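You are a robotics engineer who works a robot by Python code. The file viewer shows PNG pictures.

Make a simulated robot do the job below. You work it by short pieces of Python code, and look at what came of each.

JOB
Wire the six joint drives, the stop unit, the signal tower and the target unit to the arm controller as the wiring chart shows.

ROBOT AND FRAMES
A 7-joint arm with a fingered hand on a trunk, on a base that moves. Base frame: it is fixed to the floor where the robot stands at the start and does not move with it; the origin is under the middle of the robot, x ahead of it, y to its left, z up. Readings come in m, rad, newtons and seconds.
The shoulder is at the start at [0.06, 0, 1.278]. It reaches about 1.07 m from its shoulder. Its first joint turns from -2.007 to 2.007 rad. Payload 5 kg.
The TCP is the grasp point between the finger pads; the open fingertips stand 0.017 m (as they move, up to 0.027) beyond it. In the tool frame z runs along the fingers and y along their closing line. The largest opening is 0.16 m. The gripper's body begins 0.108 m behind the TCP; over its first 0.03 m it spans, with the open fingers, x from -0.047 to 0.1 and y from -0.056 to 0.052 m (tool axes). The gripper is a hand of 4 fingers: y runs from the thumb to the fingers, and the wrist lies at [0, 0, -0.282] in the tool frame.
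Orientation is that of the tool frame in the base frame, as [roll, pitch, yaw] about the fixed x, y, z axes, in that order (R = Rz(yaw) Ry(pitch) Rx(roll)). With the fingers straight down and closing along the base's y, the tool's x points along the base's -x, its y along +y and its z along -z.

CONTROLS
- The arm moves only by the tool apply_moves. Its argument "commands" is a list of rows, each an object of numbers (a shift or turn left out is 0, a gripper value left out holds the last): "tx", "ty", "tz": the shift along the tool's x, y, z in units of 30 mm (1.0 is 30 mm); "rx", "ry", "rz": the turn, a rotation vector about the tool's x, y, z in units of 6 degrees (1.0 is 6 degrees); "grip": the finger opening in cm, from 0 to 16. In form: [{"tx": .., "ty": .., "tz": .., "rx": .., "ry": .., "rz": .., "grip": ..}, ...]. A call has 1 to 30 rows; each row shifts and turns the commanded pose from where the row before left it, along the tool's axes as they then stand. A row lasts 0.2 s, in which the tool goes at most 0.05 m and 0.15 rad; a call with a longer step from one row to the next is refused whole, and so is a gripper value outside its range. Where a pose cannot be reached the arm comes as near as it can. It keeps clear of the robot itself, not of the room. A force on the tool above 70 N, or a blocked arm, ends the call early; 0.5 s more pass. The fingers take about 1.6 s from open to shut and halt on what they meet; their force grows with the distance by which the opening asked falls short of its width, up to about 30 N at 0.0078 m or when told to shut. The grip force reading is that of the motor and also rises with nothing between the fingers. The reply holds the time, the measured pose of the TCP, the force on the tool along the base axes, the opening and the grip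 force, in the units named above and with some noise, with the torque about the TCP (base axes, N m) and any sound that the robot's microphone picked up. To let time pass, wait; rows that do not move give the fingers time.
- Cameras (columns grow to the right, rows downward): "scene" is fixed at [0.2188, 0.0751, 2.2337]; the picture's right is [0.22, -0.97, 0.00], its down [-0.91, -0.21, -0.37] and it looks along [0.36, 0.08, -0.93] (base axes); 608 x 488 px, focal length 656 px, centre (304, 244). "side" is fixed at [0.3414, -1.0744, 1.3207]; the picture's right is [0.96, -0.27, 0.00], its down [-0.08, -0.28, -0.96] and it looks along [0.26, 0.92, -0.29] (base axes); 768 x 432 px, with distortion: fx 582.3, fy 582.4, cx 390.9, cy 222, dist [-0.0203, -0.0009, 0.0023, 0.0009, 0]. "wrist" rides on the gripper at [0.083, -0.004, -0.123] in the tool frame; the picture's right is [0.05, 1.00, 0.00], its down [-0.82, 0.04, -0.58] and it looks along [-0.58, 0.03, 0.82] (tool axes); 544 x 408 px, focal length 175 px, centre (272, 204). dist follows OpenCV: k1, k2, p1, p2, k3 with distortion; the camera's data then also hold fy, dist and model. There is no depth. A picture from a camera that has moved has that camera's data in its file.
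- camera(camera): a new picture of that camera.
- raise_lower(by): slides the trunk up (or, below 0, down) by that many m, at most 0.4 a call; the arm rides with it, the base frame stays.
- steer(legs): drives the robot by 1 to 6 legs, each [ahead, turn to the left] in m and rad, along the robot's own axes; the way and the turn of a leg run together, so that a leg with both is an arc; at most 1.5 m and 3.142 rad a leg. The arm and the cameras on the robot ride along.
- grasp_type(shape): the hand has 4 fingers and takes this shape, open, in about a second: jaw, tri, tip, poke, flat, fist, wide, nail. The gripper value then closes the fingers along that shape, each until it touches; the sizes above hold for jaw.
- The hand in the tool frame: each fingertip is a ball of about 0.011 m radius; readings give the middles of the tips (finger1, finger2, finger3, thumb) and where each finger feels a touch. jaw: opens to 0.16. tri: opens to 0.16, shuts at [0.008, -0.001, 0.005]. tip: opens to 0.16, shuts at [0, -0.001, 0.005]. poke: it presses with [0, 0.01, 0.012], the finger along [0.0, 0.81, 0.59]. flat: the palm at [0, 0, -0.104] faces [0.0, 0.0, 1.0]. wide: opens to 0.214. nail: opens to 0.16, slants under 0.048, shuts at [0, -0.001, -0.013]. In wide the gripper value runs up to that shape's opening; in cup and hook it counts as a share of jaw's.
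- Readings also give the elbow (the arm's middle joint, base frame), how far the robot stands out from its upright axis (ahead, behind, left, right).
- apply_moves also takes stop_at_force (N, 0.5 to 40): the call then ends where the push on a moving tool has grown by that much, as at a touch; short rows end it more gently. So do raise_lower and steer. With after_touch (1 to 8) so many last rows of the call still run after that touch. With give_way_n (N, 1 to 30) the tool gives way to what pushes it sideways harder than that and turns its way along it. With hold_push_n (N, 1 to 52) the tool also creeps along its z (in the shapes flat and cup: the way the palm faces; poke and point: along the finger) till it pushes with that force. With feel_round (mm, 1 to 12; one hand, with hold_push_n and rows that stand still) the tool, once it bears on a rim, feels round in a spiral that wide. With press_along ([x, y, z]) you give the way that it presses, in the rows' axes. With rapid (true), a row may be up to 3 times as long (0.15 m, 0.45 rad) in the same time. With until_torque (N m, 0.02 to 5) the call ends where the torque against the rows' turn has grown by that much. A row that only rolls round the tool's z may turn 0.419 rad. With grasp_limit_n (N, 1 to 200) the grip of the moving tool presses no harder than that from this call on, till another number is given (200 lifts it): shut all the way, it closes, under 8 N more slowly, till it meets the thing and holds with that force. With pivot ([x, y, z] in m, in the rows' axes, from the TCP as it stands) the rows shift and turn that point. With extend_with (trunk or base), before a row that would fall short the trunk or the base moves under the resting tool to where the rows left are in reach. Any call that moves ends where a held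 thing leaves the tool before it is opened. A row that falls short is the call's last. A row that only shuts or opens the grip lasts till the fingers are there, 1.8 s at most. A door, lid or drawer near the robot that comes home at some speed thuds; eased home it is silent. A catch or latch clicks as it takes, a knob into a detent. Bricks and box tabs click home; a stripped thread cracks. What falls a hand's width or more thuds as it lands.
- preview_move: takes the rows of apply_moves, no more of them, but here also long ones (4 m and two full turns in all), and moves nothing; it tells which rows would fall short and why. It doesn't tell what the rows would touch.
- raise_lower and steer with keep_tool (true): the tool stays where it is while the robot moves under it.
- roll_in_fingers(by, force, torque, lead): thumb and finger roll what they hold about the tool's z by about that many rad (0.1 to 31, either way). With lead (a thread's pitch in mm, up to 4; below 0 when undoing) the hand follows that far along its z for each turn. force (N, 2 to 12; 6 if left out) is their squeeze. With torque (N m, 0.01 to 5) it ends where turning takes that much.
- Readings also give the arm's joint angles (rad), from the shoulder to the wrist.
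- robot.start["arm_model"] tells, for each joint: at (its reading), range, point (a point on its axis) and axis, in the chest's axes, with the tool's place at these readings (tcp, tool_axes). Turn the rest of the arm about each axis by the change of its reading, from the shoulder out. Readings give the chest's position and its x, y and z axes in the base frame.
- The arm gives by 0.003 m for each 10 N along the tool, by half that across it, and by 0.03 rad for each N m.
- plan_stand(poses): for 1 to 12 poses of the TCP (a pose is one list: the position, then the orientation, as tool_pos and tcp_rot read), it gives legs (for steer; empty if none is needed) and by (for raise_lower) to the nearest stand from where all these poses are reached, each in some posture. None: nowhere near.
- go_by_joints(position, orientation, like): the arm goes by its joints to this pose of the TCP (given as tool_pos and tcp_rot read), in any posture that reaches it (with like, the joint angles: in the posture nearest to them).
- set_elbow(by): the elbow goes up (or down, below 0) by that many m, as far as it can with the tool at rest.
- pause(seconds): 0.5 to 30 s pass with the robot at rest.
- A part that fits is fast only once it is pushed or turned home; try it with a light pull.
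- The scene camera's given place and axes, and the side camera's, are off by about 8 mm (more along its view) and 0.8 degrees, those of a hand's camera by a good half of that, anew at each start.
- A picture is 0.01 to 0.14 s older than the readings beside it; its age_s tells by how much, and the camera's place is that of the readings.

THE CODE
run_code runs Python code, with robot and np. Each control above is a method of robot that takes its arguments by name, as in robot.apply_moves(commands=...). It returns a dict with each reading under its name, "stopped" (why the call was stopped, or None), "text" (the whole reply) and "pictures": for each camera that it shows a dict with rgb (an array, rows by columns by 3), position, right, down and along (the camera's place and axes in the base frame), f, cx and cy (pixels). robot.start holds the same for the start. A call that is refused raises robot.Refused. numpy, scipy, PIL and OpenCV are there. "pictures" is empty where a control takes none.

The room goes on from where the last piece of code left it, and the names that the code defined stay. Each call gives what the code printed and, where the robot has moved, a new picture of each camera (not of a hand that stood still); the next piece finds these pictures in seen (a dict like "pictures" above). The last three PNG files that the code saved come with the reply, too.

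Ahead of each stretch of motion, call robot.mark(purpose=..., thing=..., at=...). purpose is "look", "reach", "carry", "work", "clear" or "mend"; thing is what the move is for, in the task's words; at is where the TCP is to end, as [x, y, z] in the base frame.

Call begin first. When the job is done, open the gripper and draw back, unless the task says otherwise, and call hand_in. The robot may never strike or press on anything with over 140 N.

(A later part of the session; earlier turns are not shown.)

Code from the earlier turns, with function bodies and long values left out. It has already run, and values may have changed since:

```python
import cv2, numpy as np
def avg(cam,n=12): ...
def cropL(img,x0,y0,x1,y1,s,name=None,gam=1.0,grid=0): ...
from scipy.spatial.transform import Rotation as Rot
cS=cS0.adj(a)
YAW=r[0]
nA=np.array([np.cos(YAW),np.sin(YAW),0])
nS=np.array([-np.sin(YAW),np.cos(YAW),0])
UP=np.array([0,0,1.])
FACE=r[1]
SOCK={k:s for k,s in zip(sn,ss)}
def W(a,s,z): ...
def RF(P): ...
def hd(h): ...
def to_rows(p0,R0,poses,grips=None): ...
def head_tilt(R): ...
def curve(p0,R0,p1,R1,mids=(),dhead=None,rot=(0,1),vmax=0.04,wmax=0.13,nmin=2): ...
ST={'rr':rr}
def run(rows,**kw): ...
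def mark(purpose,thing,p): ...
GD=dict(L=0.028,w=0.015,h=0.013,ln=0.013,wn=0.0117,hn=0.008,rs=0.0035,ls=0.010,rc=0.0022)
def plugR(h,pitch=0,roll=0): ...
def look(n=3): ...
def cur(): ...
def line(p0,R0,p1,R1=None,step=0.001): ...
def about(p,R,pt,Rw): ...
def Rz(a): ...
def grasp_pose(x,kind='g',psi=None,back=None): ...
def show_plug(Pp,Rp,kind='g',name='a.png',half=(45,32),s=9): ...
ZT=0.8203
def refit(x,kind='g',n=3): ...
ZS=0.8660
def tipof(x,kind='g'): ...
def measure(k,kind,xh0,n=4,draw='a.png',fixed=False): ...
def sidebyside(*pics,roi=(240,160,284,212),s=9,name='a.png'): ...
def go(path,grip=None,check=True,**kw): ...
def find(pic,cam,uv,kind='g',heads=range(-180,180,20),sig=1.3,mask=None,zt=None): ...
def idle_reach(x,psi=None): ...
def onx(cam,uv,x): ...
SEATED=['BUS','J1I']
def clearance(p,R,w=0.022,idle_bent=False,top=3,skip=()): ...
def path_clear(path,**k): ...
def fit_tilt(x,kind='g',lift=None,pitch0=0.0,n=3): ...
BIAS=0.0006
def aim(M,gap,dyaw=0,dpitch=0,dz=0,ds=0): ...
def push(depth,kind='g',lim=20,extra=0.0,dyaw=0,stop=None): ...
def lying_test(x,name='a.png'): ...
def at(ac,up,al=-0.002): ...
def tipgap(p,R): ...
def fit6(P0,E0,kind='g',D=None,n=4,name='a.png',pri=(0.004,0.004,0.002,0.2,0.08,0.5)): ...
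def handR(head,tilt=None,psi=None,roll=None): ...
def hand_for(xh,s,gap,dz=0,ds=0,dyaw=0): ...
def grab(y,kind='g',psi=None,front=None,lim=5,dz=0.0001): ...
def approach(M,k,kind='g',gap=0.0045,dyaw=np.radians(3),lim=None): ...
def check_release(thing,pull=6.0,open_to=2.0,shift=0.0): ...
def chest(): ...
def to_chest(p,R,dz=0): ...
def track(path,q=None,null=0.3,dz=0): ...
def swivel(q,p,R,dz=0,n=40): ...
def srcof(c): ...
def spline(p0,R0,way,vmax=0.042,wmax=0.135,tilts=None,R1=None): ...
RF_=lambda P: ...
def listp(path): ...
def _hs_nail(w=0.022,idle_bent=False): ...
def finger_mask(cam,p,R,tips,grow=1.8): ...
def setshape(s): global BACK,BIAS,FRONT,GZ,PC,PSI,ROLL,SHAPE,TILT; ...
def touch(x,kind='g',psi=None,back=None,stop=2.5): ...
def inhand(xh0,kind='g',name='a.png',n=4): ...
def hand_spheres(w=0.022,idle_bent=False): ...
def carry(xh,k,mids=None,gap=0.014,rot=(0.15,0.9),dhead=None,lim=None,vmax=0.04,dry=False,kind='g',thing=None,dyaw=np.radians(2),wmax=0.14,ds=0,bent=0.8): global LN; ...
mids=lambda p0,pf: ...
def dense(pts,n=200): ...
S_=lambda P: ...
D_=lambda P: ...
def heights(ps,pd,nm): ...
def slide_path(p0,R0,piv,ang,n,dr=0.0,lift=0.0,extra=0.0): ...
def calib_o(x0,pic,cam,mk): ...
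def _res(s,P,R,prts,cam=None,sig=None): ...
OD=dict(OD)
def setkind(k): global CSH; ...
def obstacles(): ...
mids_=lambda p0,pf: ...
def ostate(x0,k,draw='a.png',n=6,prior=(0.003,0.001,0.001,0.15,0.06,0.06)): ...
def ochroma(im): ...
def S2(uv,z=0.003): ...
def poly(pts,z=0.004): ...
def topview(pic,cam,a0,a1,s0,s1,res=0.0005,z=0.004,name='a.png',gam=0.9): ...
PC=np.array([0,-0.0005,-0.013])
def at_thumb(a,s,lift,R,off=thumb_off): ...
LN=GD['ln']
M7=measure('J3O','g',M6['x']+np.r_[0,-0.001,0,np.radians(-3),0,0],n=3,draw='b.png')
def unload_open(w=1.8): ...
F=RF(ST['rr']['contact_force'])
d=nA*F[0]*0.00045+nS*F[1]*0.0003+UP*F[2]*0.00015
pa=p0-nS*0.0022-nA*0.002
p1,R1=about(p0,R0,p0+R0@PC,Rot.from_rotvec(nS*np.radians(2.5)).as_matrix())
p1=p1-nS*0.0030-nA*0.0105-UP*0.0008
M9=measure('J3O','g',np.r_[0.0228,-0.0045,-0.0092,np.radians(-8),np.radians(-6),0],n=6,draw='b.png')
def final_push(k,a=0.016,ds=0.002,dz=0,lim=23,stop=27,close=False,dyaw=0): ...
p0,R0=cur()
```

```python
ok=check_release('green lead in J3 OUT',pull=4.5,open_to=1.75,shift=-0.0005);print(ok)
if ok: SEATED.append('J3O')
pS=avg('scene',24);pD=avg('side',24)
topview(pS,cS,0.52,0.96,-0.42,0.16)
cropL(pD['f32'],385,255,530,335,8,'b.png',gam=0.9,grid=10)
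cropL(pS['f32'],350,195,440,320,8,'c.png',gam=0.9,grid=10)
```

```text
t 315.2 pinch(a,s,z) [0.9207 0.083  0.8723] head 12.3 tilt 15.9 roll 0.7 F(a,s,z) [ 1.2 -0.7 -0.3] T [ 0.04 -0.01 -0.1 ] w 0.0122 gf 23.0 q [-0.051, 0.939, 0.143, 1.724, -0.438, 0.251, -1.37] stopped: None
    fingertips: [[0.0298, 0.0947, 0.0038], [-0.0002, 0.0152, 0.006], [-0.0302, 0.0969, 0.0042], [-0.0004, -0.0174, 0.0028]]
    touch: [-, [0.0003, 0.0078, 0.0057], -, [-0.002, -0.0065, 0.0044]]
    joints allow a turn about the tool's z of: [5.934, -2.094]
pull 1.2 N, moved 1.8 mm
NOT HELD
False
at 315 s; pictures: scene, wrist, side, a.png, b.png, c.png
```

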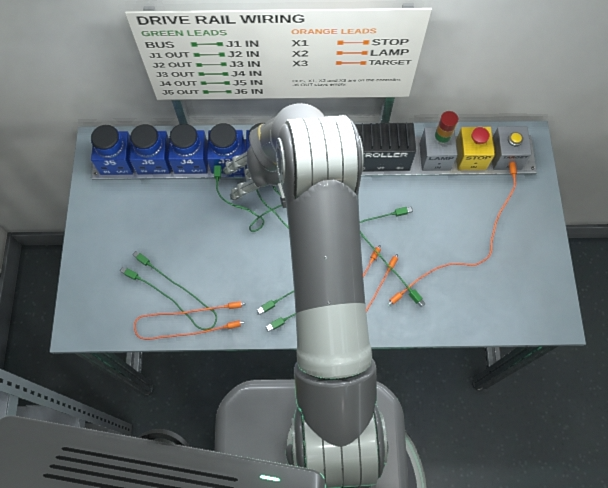

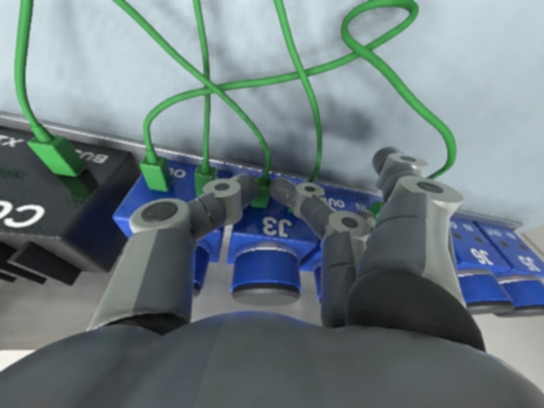

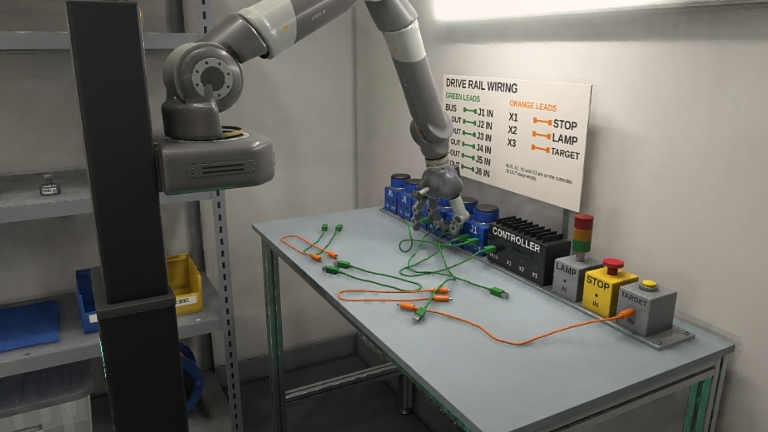

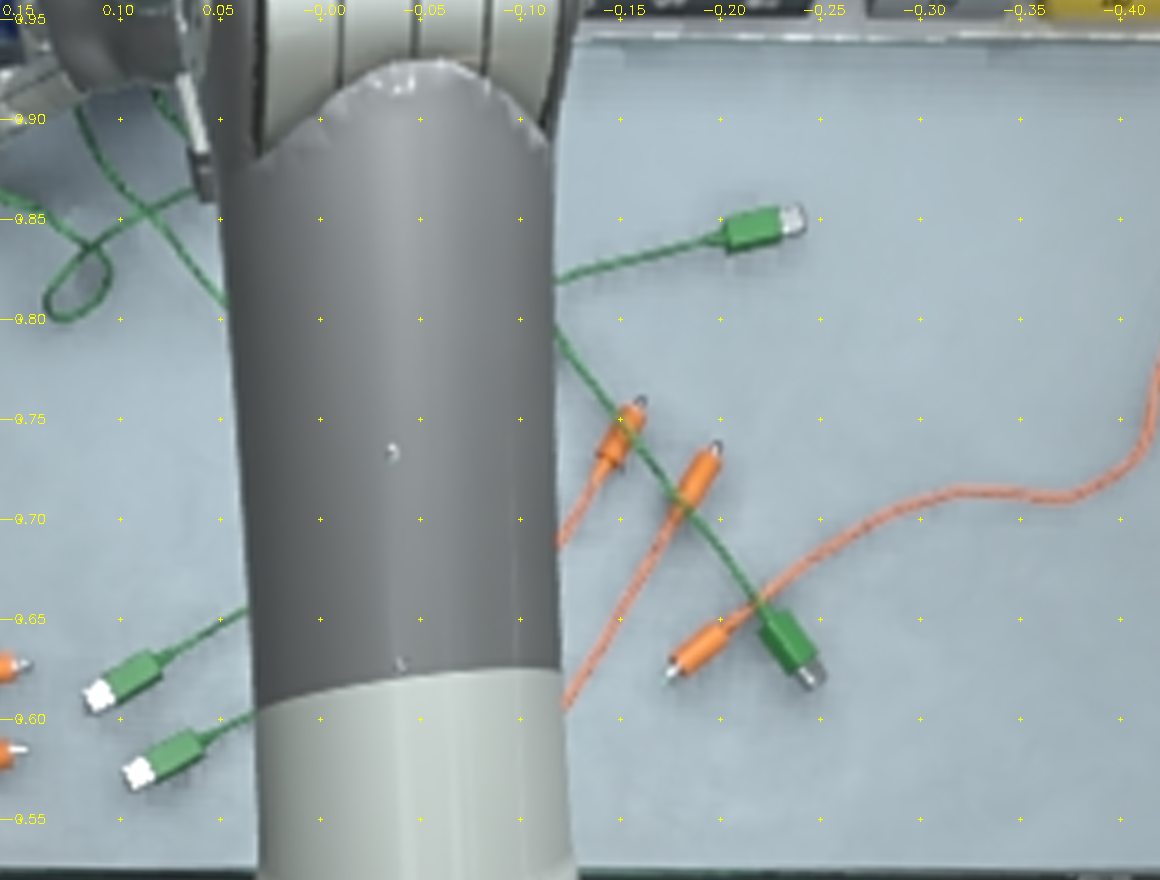

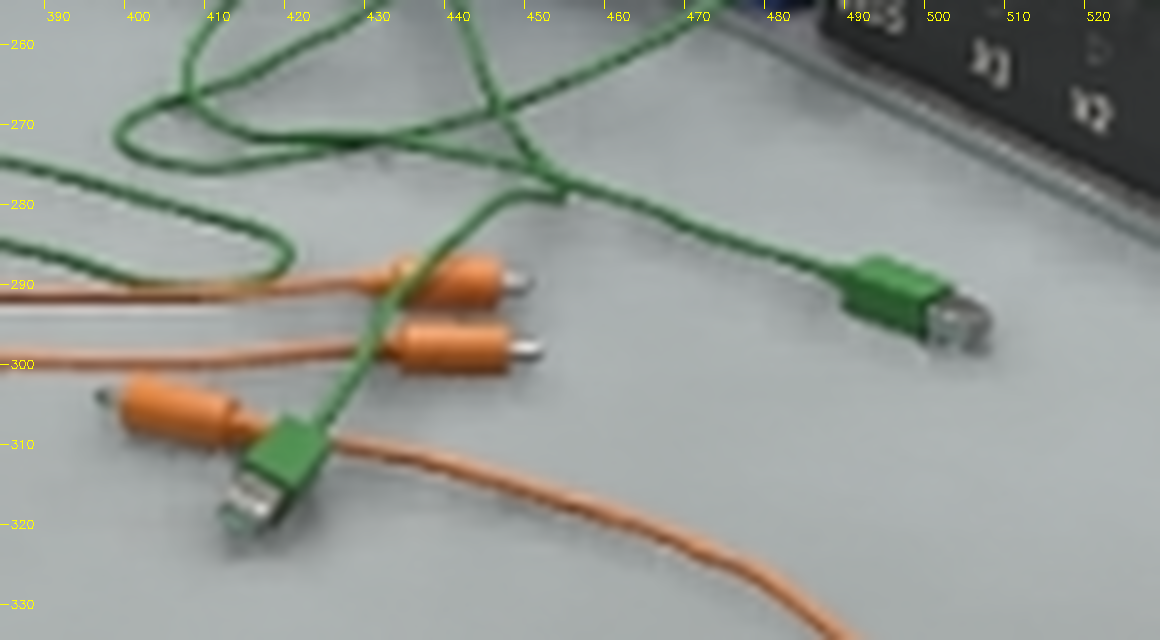

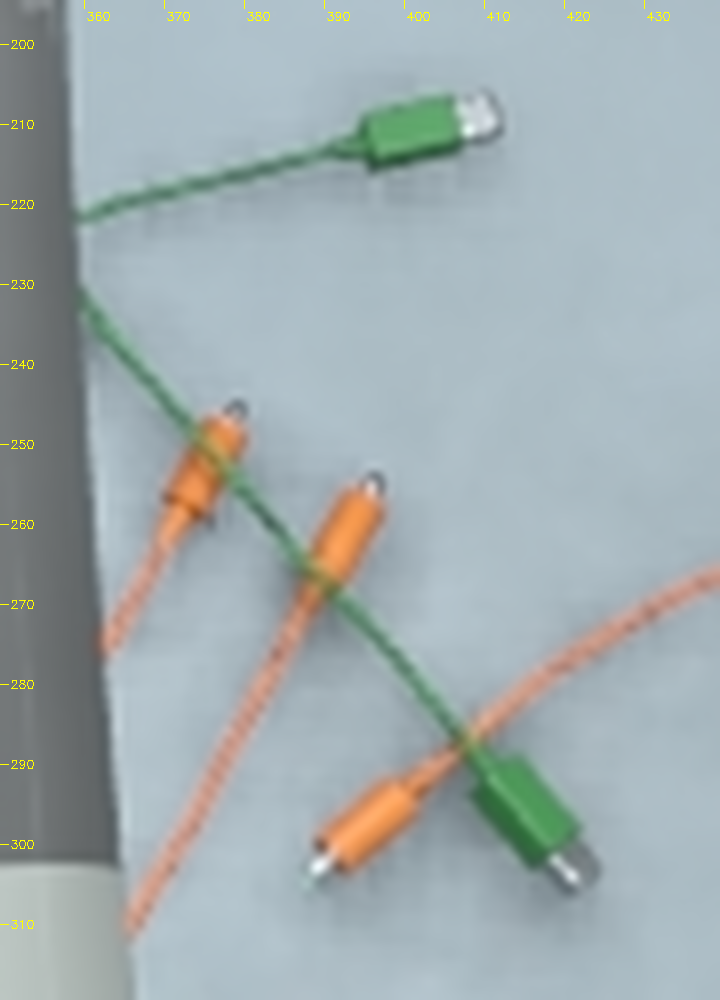

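```python
def check_release(thing,pull=5.0,open_to=2.0,shift=0.0,c=0.00062):
    p0,R0=cur();Fv=RF(ST['rr']['contact_force']);Fa=Fv[0];d=(pull-Fa)*c;side=nS*Fv[1]*0.0004+UP*Fv[2]*0.0001
    steps=((0.45,0.6),(0.8,1),(1,1),(1,1)) if d>0.005 else ((0.6,1),(1,1),(1,1))
    rr=run(to_rows(p0,R0,[(p0-nA*d*x+side*u,R0) for x,u in steps]))
    look(1);Fa=RF(rr['contact_force'])[0];mv=RF(p0-ST['p'])[0];print('pull %.1f N, moved %.1f mm'%(Fa,mv*1000))
    if Fa<pull*0.55: print('NOT HELD');return False
    p0,R0=cur();mark('clear',thing,p0+UP*0.03-nA*0.015);f=nA*Fa*0.0003
    run(to_rows(p0,R0,[(p0+f,R0),(p0+f+nS*shift,R0)],[None,open_to]),grasp_limit_n=200);return True
ok=check_release('green lead in J3 OUT',pull=5.5,open_to=1.75,shift=-0.0005);print(ok)
if ok: SEATED.append('J3O')
```

```text
t 315.8 pinch(a,s,z) [0.9202 0.0827 0.8723] head 12.3 tilt 16.2 roll 0.6 F(a,s,z) [ 5.5 -1.   0. ] T [ 0.01 -0.02 -0.06] w 0.0118 gf 22.2 q [-0.052, 0.937, 0.141, 1.73, -0.438, 0.244, -1.367] stopped: None
    fingertips: [[0.0298, 0.0947, 0.0038], [-0.0002, 0.0152, 0.006], [-0.0302, 0.0969, 0.0042], [-0.0004, -0.0174, 0.0028]]
    touch: [-, [-0.0001, 0.0085, 0.005], -, [-0.0008, -0.0071, 0.0033]]
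    joints allow a turn about the tool's z of: [5.934, -2.094]
pull 5.5 N, moved -0.1 mm
t 316.7 pinch(a,s,z) [0.9182 0.0823 0.8714] head 12.5 tilt 16.0 roll 0.6 F(a,s,z) [ 0.5 -0.3 -0.4] T [ 0.02 -0.01  0.01] w 0.0154 gf 0.0 q [-0.051, 0.937, 0.143, 1.731, -0.438, 0.246, -1.368] stopped: None
    fingertips: [[0.0298, 0.0947, 0.0038], [-0.0001, 0.0185, 0.0059], [-0.0302, 0.0969, 0.0042], [-0.0002, -0.0191, 0.0039]]
    touch: [-, -, -, [-0.0017, -0.008, 0.0046]]
    joints allow a turn about the tool's z of: [5.934, -2.094]
True
at 317 s; pictures: scene, wrist, side
```

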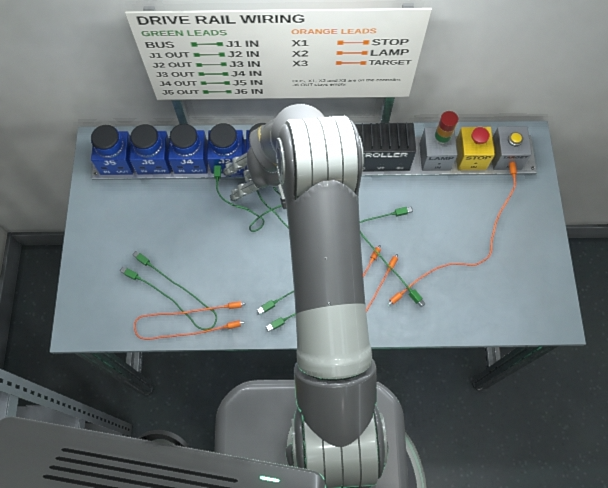

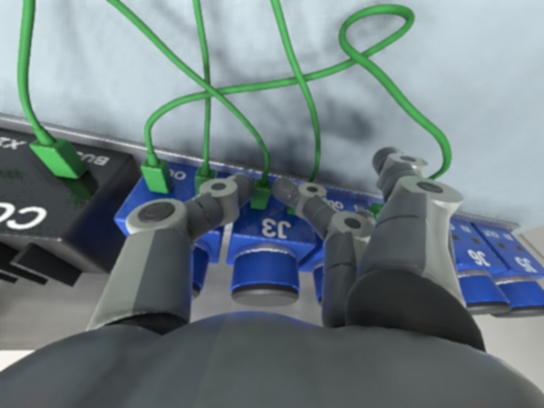

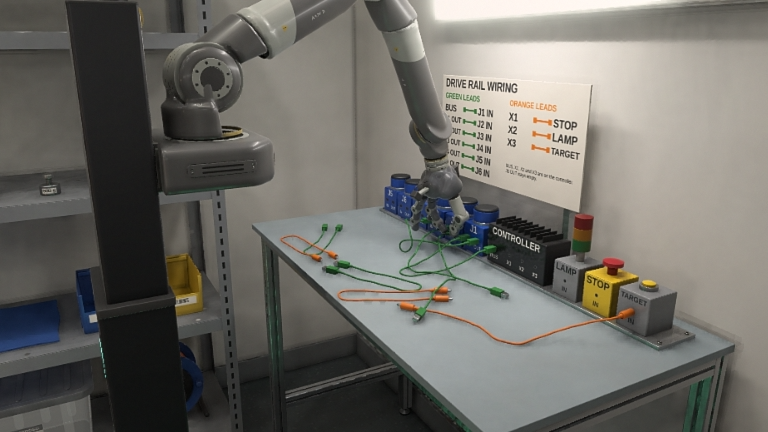

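```python
setshape('tip');setkind('g')
xa1=find(pS,cS,(401,211),'g',heads=[-90,-75,-60])
p0,R0=cur()
pg,Rg=grasp_pose(xa1,'g',np.radians(-26)-(xa1[2]-YAW),-0.002)
mark('reach','green lead to J2 OUT',pg)
path=curve(p0,R0,pg+UP*0.035-nA*0.005,Rg,mids=[p0+UP*0.06-nA*0.02,W(0.86,0.0,0.95),pg+UP*0.08-nA*0.01],vmax=0.04,rot=(0.3,1))
listp(path);print(path_clear(path[2:],w=0.035,skip=('J3O',)),clearance(pg,Rg,w=0.04))
g=[None,None,None]+[3.8]*(len(path)-3)
rr=run(to_rows(p0,R0,path,g))
pic,cam=look(4);xa1,Pp=refit(xa1[:3],'g');y,_=fit_tilt(xa1,'g');show_plug(*ST['plug'])
pS=avg('scene',12);topview(pS,cS,0.62,0.96,-0.2,0.36,name='b.png')
```

```text
found [ 0.8428 -0.2148] head -79.2 err 0.61
[[  0.912   0.08    0.886  12.33 ]
 [  0.9     0.063   0.908  12.33 ]
 [  0.886   0.03    0.921  11.416]
 [  0.875  -0.006   0.925   5.945]
 [  0.865  -0.044   0.925   1.178]
 [  0.857  -0.081   0.922  -3.268]
 [  0.85   -0.118   0.917  -7.653]
 [  0.844  -0.155   0.908 -12.26 ]
 [  0.839  -0.191   0.896 -17.643]
 [  0.838  -0.213   0.88  -23.169]
 [  0.838  -0.217   0.87  -26.   ]]
(19.8, 'idle_front', 'controller') [(14.8, 'idle_front', 'controller'), (25.6, 'idle_front', 'plug BUS'), (27.6, 'idle_front', 'plate')]
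t 319.4 pinch(a,s,z) [ 0.8381 -0.2164  0.8697] head -26.1 tilt 11.7 roll -0.6 F(a,s,z) [-0.3  0.3 -0.2] T [-0.01  0.    0.  ] w 0.0375 gf 0.0 q [0.342, 0.876, 0.028, 1.857, -0.333, 0.246, -1.244] stopped: None
    fingertips: [[0.0298, 0.1209, -0.0118], [0.0003, 0.029, 0.0053], [-0.0304, 0.1252, -0.0153], [-0.0001, -0.0322, 0.0037]]
    joints allow a turn about the tool's z of: [5.76, -2.443]
plug [ 0.8423 -0.2152] head -79.0 err 1.22 front rel pinch [ 11.   -7.2 -43.6]
plug [ 0.8421 -0.2142  0.8203] head -77.2 pitch 0.8 roll 1.3 | rel. hand yaw -51.1 along 11.5 across 4.4 up -43.1 err 0.73
at 319 s; pictures: scene, wrist, side, a.png, b.png
```

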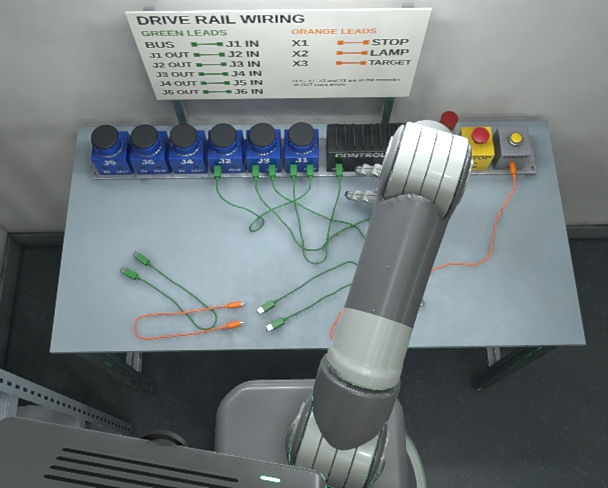

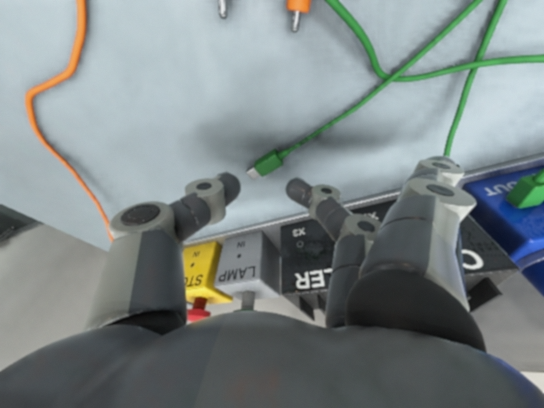

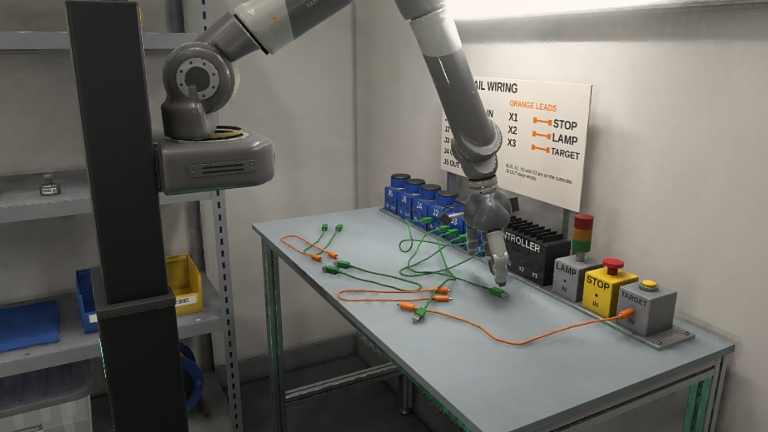

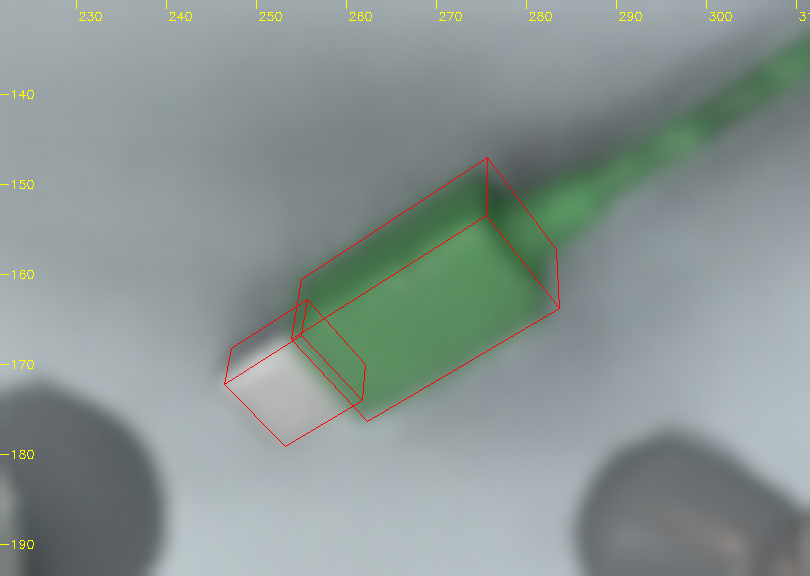

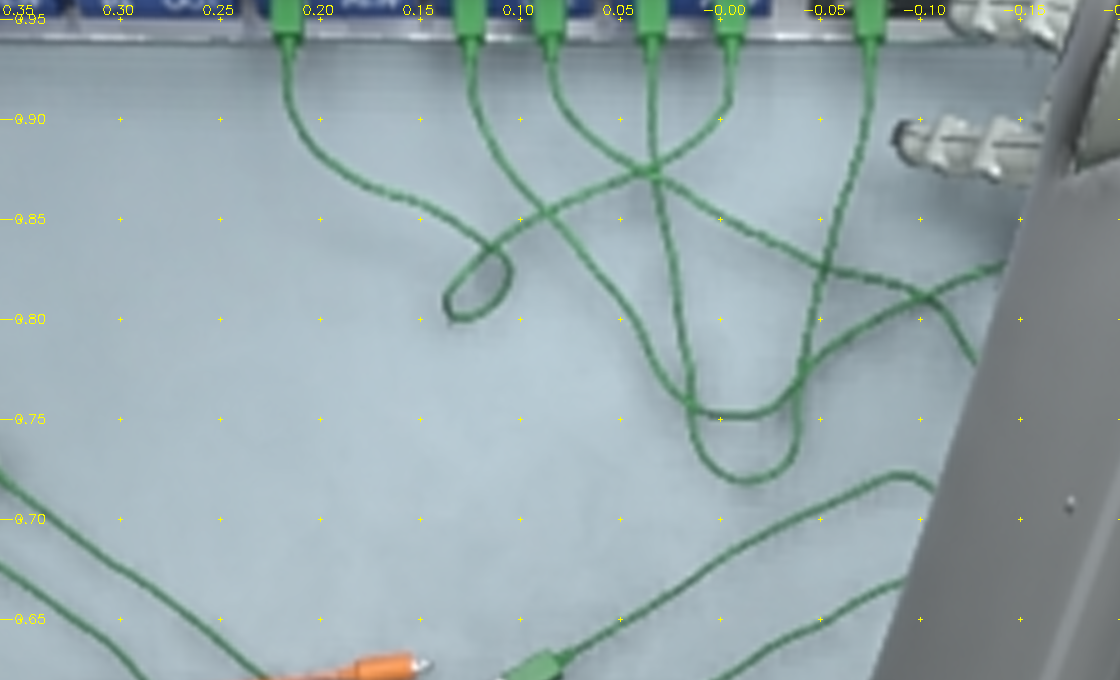

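```python
p0,R0=cur()
pg,Rg=grasp_pose(xa1,'g',np.radians(-31)-(xa1[2]-YAW),-0.002);print(clearance(pg,Rg,w=0.038))
ps=curve(p0,R0,pg+UP*0.0007,Rg,mids=[pg+UP*0.015],vmax=0.011)
rr=run(to_rows(p0,R0,ps)+[dict(grip=0.0)],grasp_limit_n=3)
p0,R0=cur()
p1=p0-nA*0.024+nS*0.008
mark('mend','green lead to J2 OUT',p1)
rr=run(to_rows(p0,R0,curve(p0,R0,p1,R0,vmax=0.008)))
rr=run([dict(grip=2.4)],grasp_limit_n=200)
pic,cam=look(3);o=ST['p']+ST['R']@PC
xa1=find(pic,cam,cam.proj(np.r_[o[:2],ZT+0.006]),'g',heads=[-65,-50,-35],mask=finger_mask(cam,ST['p'],ST['R'],ST['rr']['fingertips']))
y,_=fit_tilt(xa1,'g');show_plug(*ST['plug'])
```

```text
[(6.7, 'idle_front', 'controller'), (24.0, 'idle_front', 'plate'), (28.4, 'idle_rear', 'relief BUS')]
t 321.8 pinch(a,s,z) [ 0.842  -0.2173  0.8372] head -30.9 tilt 12.0 roll -0.7 F(a,s,z) [-0.2  0.   0.2] T [-0.03  0.01 -0.01] w 0.0164 gf 3.1 q [0.284, 0.956, -0.026, 1.815, -0.288, 0.201, -1.148] stopped: None
    fingertips: [[0.0291, 0.1201, -0.0098], [-0.0006, 0.02, 0.0057], [-0.0304, 0.1252, -0.0153], [0.0003, -0.0191, 0.0042]]
    touch: [-, [0.0042, 0.0118, 0.0071], -, [-0.003, -0.009, 0.0092]]
    joints allow a turn about the tool's z of: [5.585, -2.618]
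t 323.1 pinch(a,s,z) [ 0.8184 -0.209   0.8386] head -31.0 tilt 12.1 roll -0.6 F(a,s,z) [-0.7  1.   0.3] T [-0.01  0.    0.02] w 0.0143 gf 2.6 q [0.267, 0.929, -0.044, 1.897, -0.274, 0.136, -1.119] stopped: None
    fingertips: [[0.0298, 0.1102, -0.0039], [0.0006, 0.0175, 0.0051], [-0.0302, 0.1115, -0.004], [-0.0002, -0.0178, 0.0035]]
    touch: [-, [0.002, 0.0088, 0.0066], -, [-0.0014, -0.0074, 0.0096]]
    joints allow a turn about the tool's z of: [5.585, -2.618]
t 324.4 pinch(a,s,z) [ 0.8187 -0.2092  0.8381] head -30.9 tilt 12.0 roll -0.6 F(a,s,z) [-0.6 -0.5  0.8] T [ 0.01 -0.02  0.02] w 0.0238 gf 0.0 q [0.269, 0.93, -0.044, 1.895, -0.276, 0.138, -1.119] stopped: None
    mean force: [0.3, 0.03, 0.48]
    fingertips: [[0.0303, 0.1188, -0.0102], [-0.0007, 0.0216, 0.0064], [-0.0298, 0.1179, -0.0105], [0.0002, -0.0241, 0.0042]]
    joints allow a turn about the tool's z of: [5.585, -2.618]
found [ 0.8212 -0.2057] head -63.8 err 0.86
plug [ 0.8198 -0.2046  0.8203] head -62.8 pitch -2.6 roll 8.7 | rel. hand yaw -31.7 along 10.5 across 2.8 up -10.3 err 0.82
at 324 s; pictures: scene, wrist, side, a.png
```

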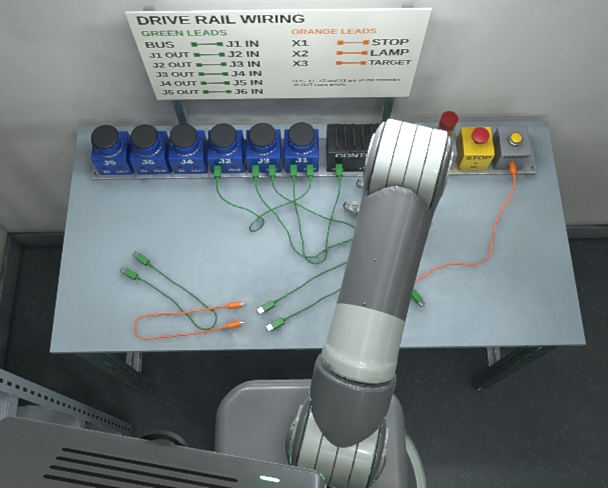

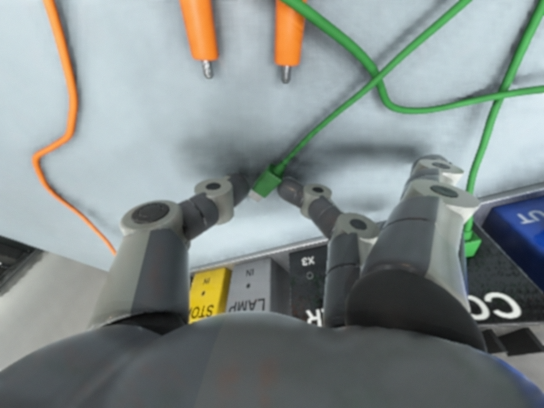

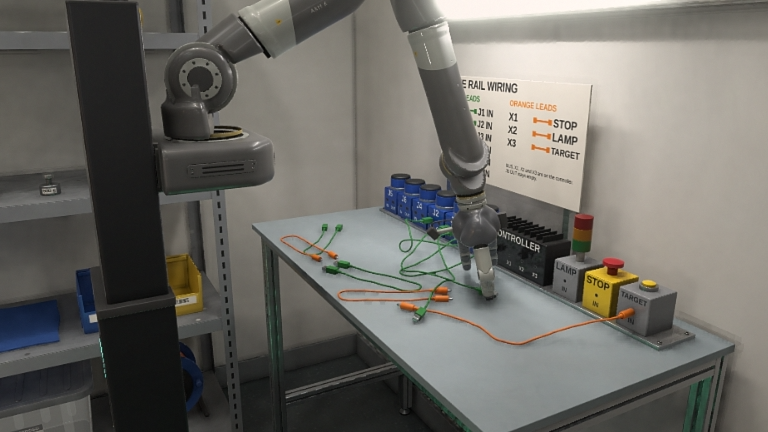

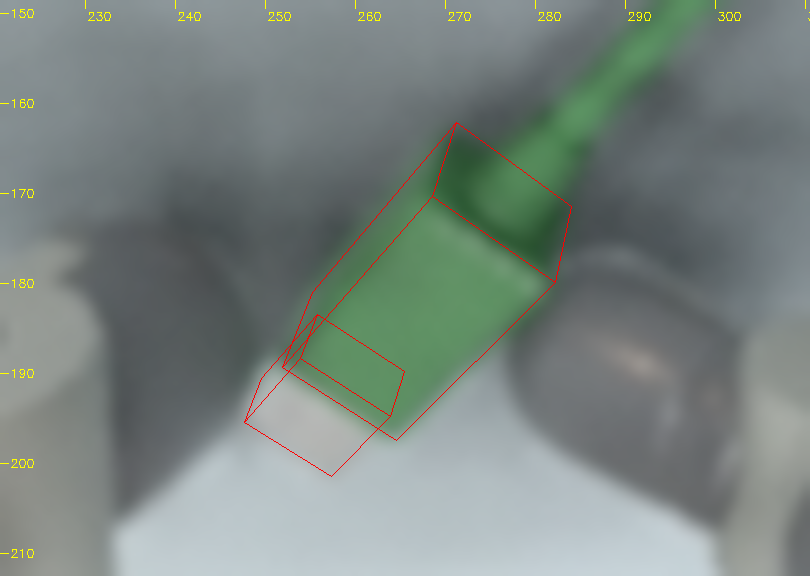

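```python
p0,R0=cur();x_=np.r_[y[:2],y[2]-np.radians(1.5)];psi=np.radians(16)
pg,Rg=grasp_pose(x_,'g',psi);print(clearance(pg,Rg,w=0.024))
mark('reach','green lead to J2 OUT',pg)
rr=run(to_rows(p0,R0,curve(p0,R0,pg+UP*0.003,Rg,vmax=0.007,wmax=0.1)))
xa1,Pp=refit(x_,'g');y,_=fit_tilt(xa1,'g');show_plug(*ST['plug'])
print(clearance(*grasp_pose(y,'g',psi),w=0.024))
```

```text
[(9.1, 'idle_front', 'controller'), (19.9, 'idle_rear', 'relief BUS'), (24.9, 'idle_front', 'plate')]
t 325.9 pinch(a,s,z) [ 0.8171 -0.1989  0.8377] head -48.3 tilt 11.9 roll -0.4 F(a,s,z) [-0.1 -0.8 -0.2] T [ 0.05 -0.   -0.06] w 0.0249 gf 0.0 q [0.131, 0.937, -0.145, 1.89, -0.126, 0.178, -0.901] stopped: None
    fingertips: [[0.0297, 0.1166, -0.0066], [-0.0007, 0.0216, 0.0064], [-0.03, 0.1249, -0.0146], [0.0001, -0.0253, 0.0041]]
    joints allow a turn about the tool's z of: [5.236, -2.967]
plug [ 0.8227 -0.2047] head -71.3 err 1.07 front rel pinch [ 21.   -5.2 -11.3]
plug [ 0.822  -0.2034  0.8203] head -71.2 pitch -3.7 roll -0.2 | rel. hand yaw -22.6 along 19.9 across 3.1 up -11.2 err 0.80
[(-0.9, 'idle_front', 'controller'), (16.7, 'idle_rear', 'plug BUS'), (16.9, 'idle_rear', 'relief BUS')]
at 326 s; pictures: scene, wrist, side, a.png
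```

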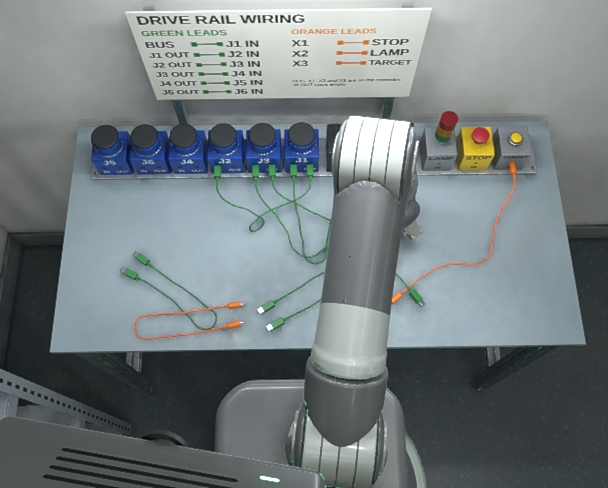

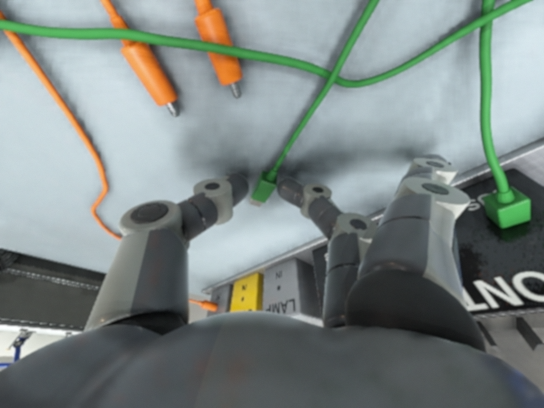

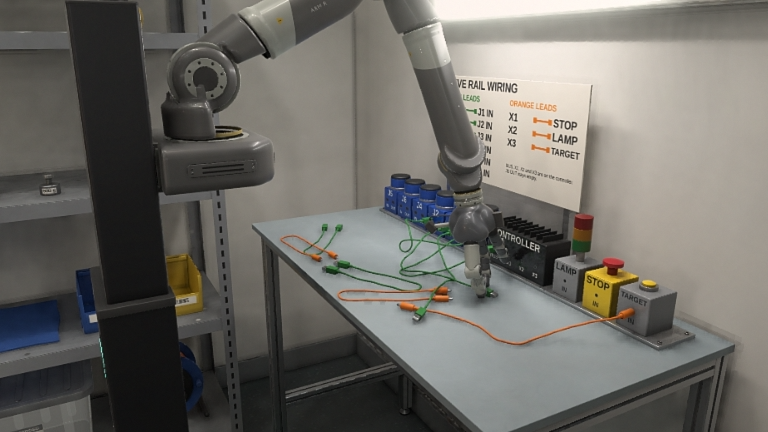

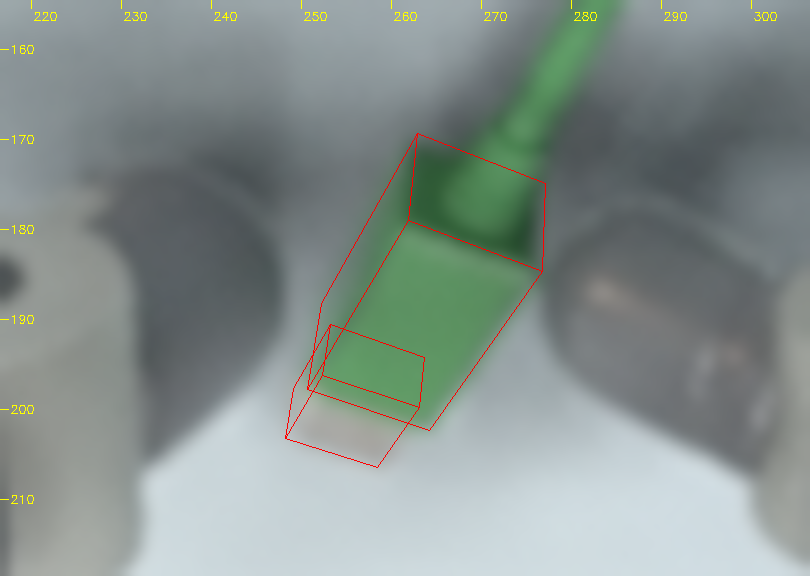

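```python
p0,R0=cur()
p1,R1=about(p0,R0,p0+R0@PC,Rz(np.radians(-3.5)));p1=p1+R0[:,1]*0.0007;print(clearance(p1,R1,w=0.024))
rr=run(to_rows(p0,R0,[(p1,R1)]+line(p1,R1,p1-UP*0.007,step=0.001)),stop_at_force=2.5)
y,xh=fit_tilt(xa1,'g',lift=0)
p0,R0=cur();q=plugR(xh[3]).T@xh[:3];d=hd(y[2])*np.clip(q[0]-0.0205,-0.002,0.002)+UP*0.0001
rr=run(to_rows(p0,R0,[(p0+d,R0)])+[dict(grip=0.0),dict()],grasp_limit_n=5)
xh=inhand(np.r_[plugR(-0.25)@np.array([0.0205,-BIAS,-0.0088]),-0.25,-0.01,0],'g')
```

```text
[(4.0, 'idle_front', 'controller'), (16.5, 'idle_rear', 'relief BUS'), (19.5, 'idle_rear', 'plug BUS')]
t 327.8 pinch(a,s,z) [ 0.8164 -0.1984  0.8342] head -51.5 tilt 12.0 roll -0.4 F(a,s,z) [ 0.4 -1.   1.4] T [0.01 0.02 0.01] w 0.0249 gf 0.0 q [0.11, 0.948, -0.162, 1.88, -0.101, 0.19, -0.862] stopped: stopped in row 6: the force on the tool changed by as much as was asked; the commanded pose now lies on the row's line, as far along as the tool got
    fingertips: [[0.0304, 0.1238, -0.0146], [-0.0007, 0.0216, 0.0064], [-0.03, 0.1249, -0.0146], [0.0001, -0.0253, 0.0041]]
    touch: [-, -, -, [0.008, -0.0283, 0.0193]]
    joints allow a turn about the tool's z of: [5.236, -2.967]
    stopped in row 6: the force on the tool changed by as much as was asked; the commanded pose now lies on the row's line, as far along as the tool got
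plug [ 0.8222 -0.2052  0.8194] head -71.4 pitch -1.8 roll -0.3 | rel. hand yaw -19.8 along 21.6 across 3.2 up -8.9 err 0.80
t 329.5 pinch(a,s,z) [ 0.8166 -0.1989  0.8357] head -51.5 tilt 12.0 roll -0.4 F(a,s,z) [-0.1  0.2 -0.5] T [-0.01  0.02 -0.02] w 0.0131 gf 5.1 q [0.112, 0.948, -0.162, 1.88, -0.103, 0.19, -0.864] stopped: None
    mean force: [-0.19, -0.57, 0.32]
    fingertips: [[0.029, 0.1076, -0.004], [-0.0002, 0.017, 0.0061], [-0.0299, 0.11, -0.0026], [0.0004, -0.0183, 0.0048]]
    touch: [-, [0.0019, 0.0078, 0.0065], -, [-0.0016, -0.0107, 0.0065]]
    joints allow a turn about the tool's z of: [5.236, -2.967]
in hand fwd 20.6 left -5.3 up -9.6 mm, yaw -15.7 pitch -3.1 roll -2.0 tip [ 32.2  -8.6 -10.2] err 0.85
at 329 s; pictures: scene, wrist, side, a.png
```

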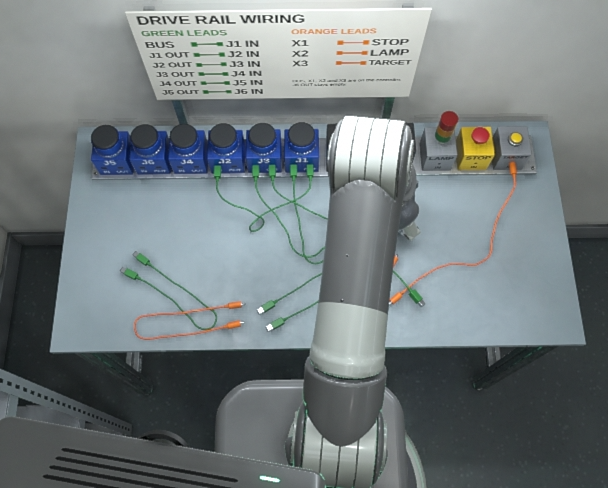

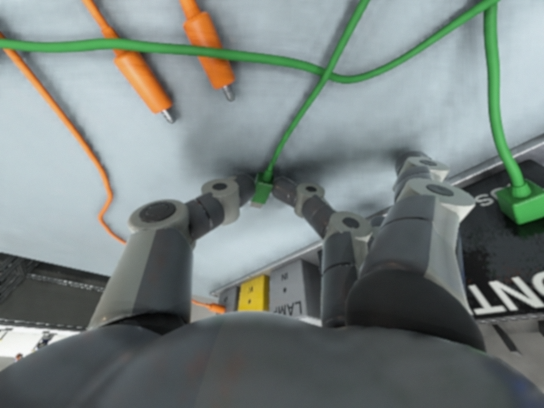

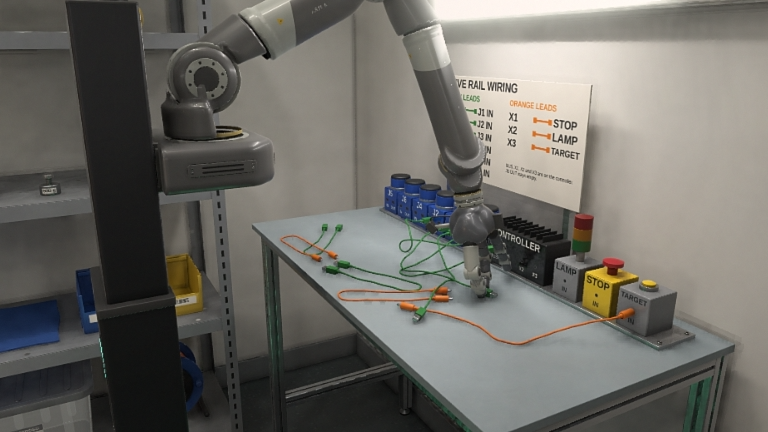

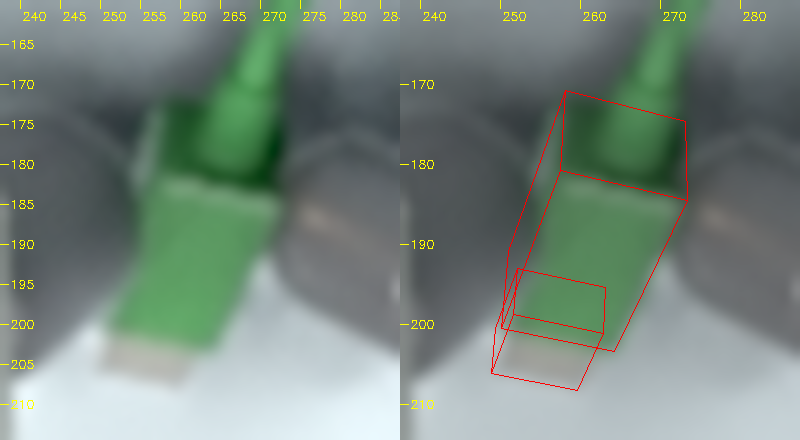

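```python
for i in range(4):
    r=robot.camera(camera='wrist');pc=r['pictures']['wrist'];print(np.round(pc['position'],4),np.round(pc['along'],4),np.round(pc['right'],4),pc.get('age_s'),list(r.keys()))
```

```text
[0.7534 0.06   0.943 ] [ 0.5943 -0.4307 -0.6792] [ 0.5732  0.8192 -0.0178] 0.037 ['stopped', 'text', 'taken', 'pictures']
[0.7534 0.06   0.943 ] [ 0.5943 -0.4307 -0.6792] [ 0.5732  0.8192 -0.0178] 0.037 ['stopped', 'text', 'taken', 'pictures']
[0.7534 0.06   0.943 ] [ 0.5943 -0.4307 -0.6792] [ 0.5732  0.8192 -0.0178] 0.037 ['stopped', 'text', 'taken', 'pictures']
[0.7534 0.06   0.943 ] [ 0.5943 -0.4307 -0.6792] [ 0.5732  0.8192 -0.0178] 0.037 ['stopped', 'text', 'taken', 'pictures']
at 329 s; pictures: none, as the robot has not moved
```

```python
def settle(path):
    (pa,Ra),(pb,Rb)=path[-2],path[-1];rv=Rot.from_matrix(Ra.T@Rb).as_rotvec()
    return path[:-1]+[(pa+(pb-pa)*0.8,Ra@Rot.from_rotvec(rv*0.8).as_matrix()),(pb,Rb),(pb,Rb)]
def sockname(k): return (k[:2]+(' IN' if k[2]=='I' else ' OUT')) if k[0]=='J' else k
def carry2(xh,k,way,kind='g',psi_end=None,gap=0.013,dyaw=np.radians(2),vmax=0.045,wmax=0.14,rapid=False,ds=0,dz=0.001,dry=False,roll=0.0):
    global LN
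    LN=(GD if kind=='g' else OD)['ln'];x=np.r_[xh[:5],0.0]
    if psi_end is not None: x[:3]=plugR(-psi_end-x[3])@x[:3];x[3]=-psi_end
    pf,Rf=hand_for(x,SOCK[k],gap,dyaw=dyaw,ds=ds,dz=dz)
    if roll: pf,Rf=about(pf,Rf,W(FACE,SOCK[k]+ds,ZS+dz),Rot.from_rotvec(nA*np.radians(roll)).as_matrix())
    p0,R0=cur();hf=np.degrees(head_tilt(Rf)[0]-YAW);hf=(hf+180)%360-180;of=RF_(pf+Rf@PC)
    way=[tuple(w[:3])+((hf if w[3] is None else w[3]),) for w in way]+[(*of,hf)]
    path=settle(spline(p0,R0,way,vmax=vmax,wmax=wmax,R1=Rf));pc=path_clear(path,w=0.012,idle_bent=0.8);print(len(path),'rows, clearance',pc)
    rows=to_rows(p0,R0,path);t=robot.preview_move(commands=rows[:30])['text']
    if dry: listp(path);print(t);return path
    if not t.startswith('every row') or pc[0]<1.5: print(t);return None
    mark('carry',('green' if kind=='g' else 'orange')+' lead to '+sockname(k),pf)
    for i in range(0,len(rows),30): rr=run(rows[i:i+30],**(dict(rapid=True) if rapid else {}))
    if rr['gripper_width']<0.003: print('LOST');return None
    return measure(k,kind,x)
M=carry2(xh,'J2O',[(0.812,-0.193,0.868,-47),(0.81,-0.11,0.93,-20),(0.835,0.04,0.945,5),(0.878,0.155,0.905,None)],psi_end=np.radians(12),ds=-0.001)
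```

```text
15 rows, clearance (14.0, 'thumb', 'plug J3I')
t 332.9 pinch(a,s,z) [0.903  0.1694 0.8749] head 13.8 tilt 15.0 roll -0.7 F(a,s,z) [-0.1  0.8 -0.1] T [-0.   -0.02  0.  ] w 0.0108 gf 3.2 q [-0.25, 0.944, 0.103, 1.693, -0.504, 0.311, -1.192] stopped: None
    fingertips: [[0.0304, 0.1099, -0.0029], [-0.0004, 0.0173, 0.0076], [-0.0298, 0.1088, -0.0033], [-0.0001, -0.0187, 0.0056]]
    touch: [-, [0.0018, 0.0076, 0.0068], -, [-0.0018, -0.0083, 0.0064]]
    joints allow a turn about the tool's z of: [5.76, -2.269]
hand fwd 20.2 left -3.6 up -11.2 mm, yaw -10.6 pitch -7.8 roll -0.7 tip [ 31.9  -5.8 -12.8] 0.85
sock d [-0.56  0.73] +- [0.03 0.03] 0.92 | socket - tip (a,s,z) mm [11.51  0.46  2.87] plug yaw 3.1 pitch -4.7 roll -0.8 idle gap 34.0 thumb gap 27.3
at 333 s; pictures: scene, wrist, side, a.png
```

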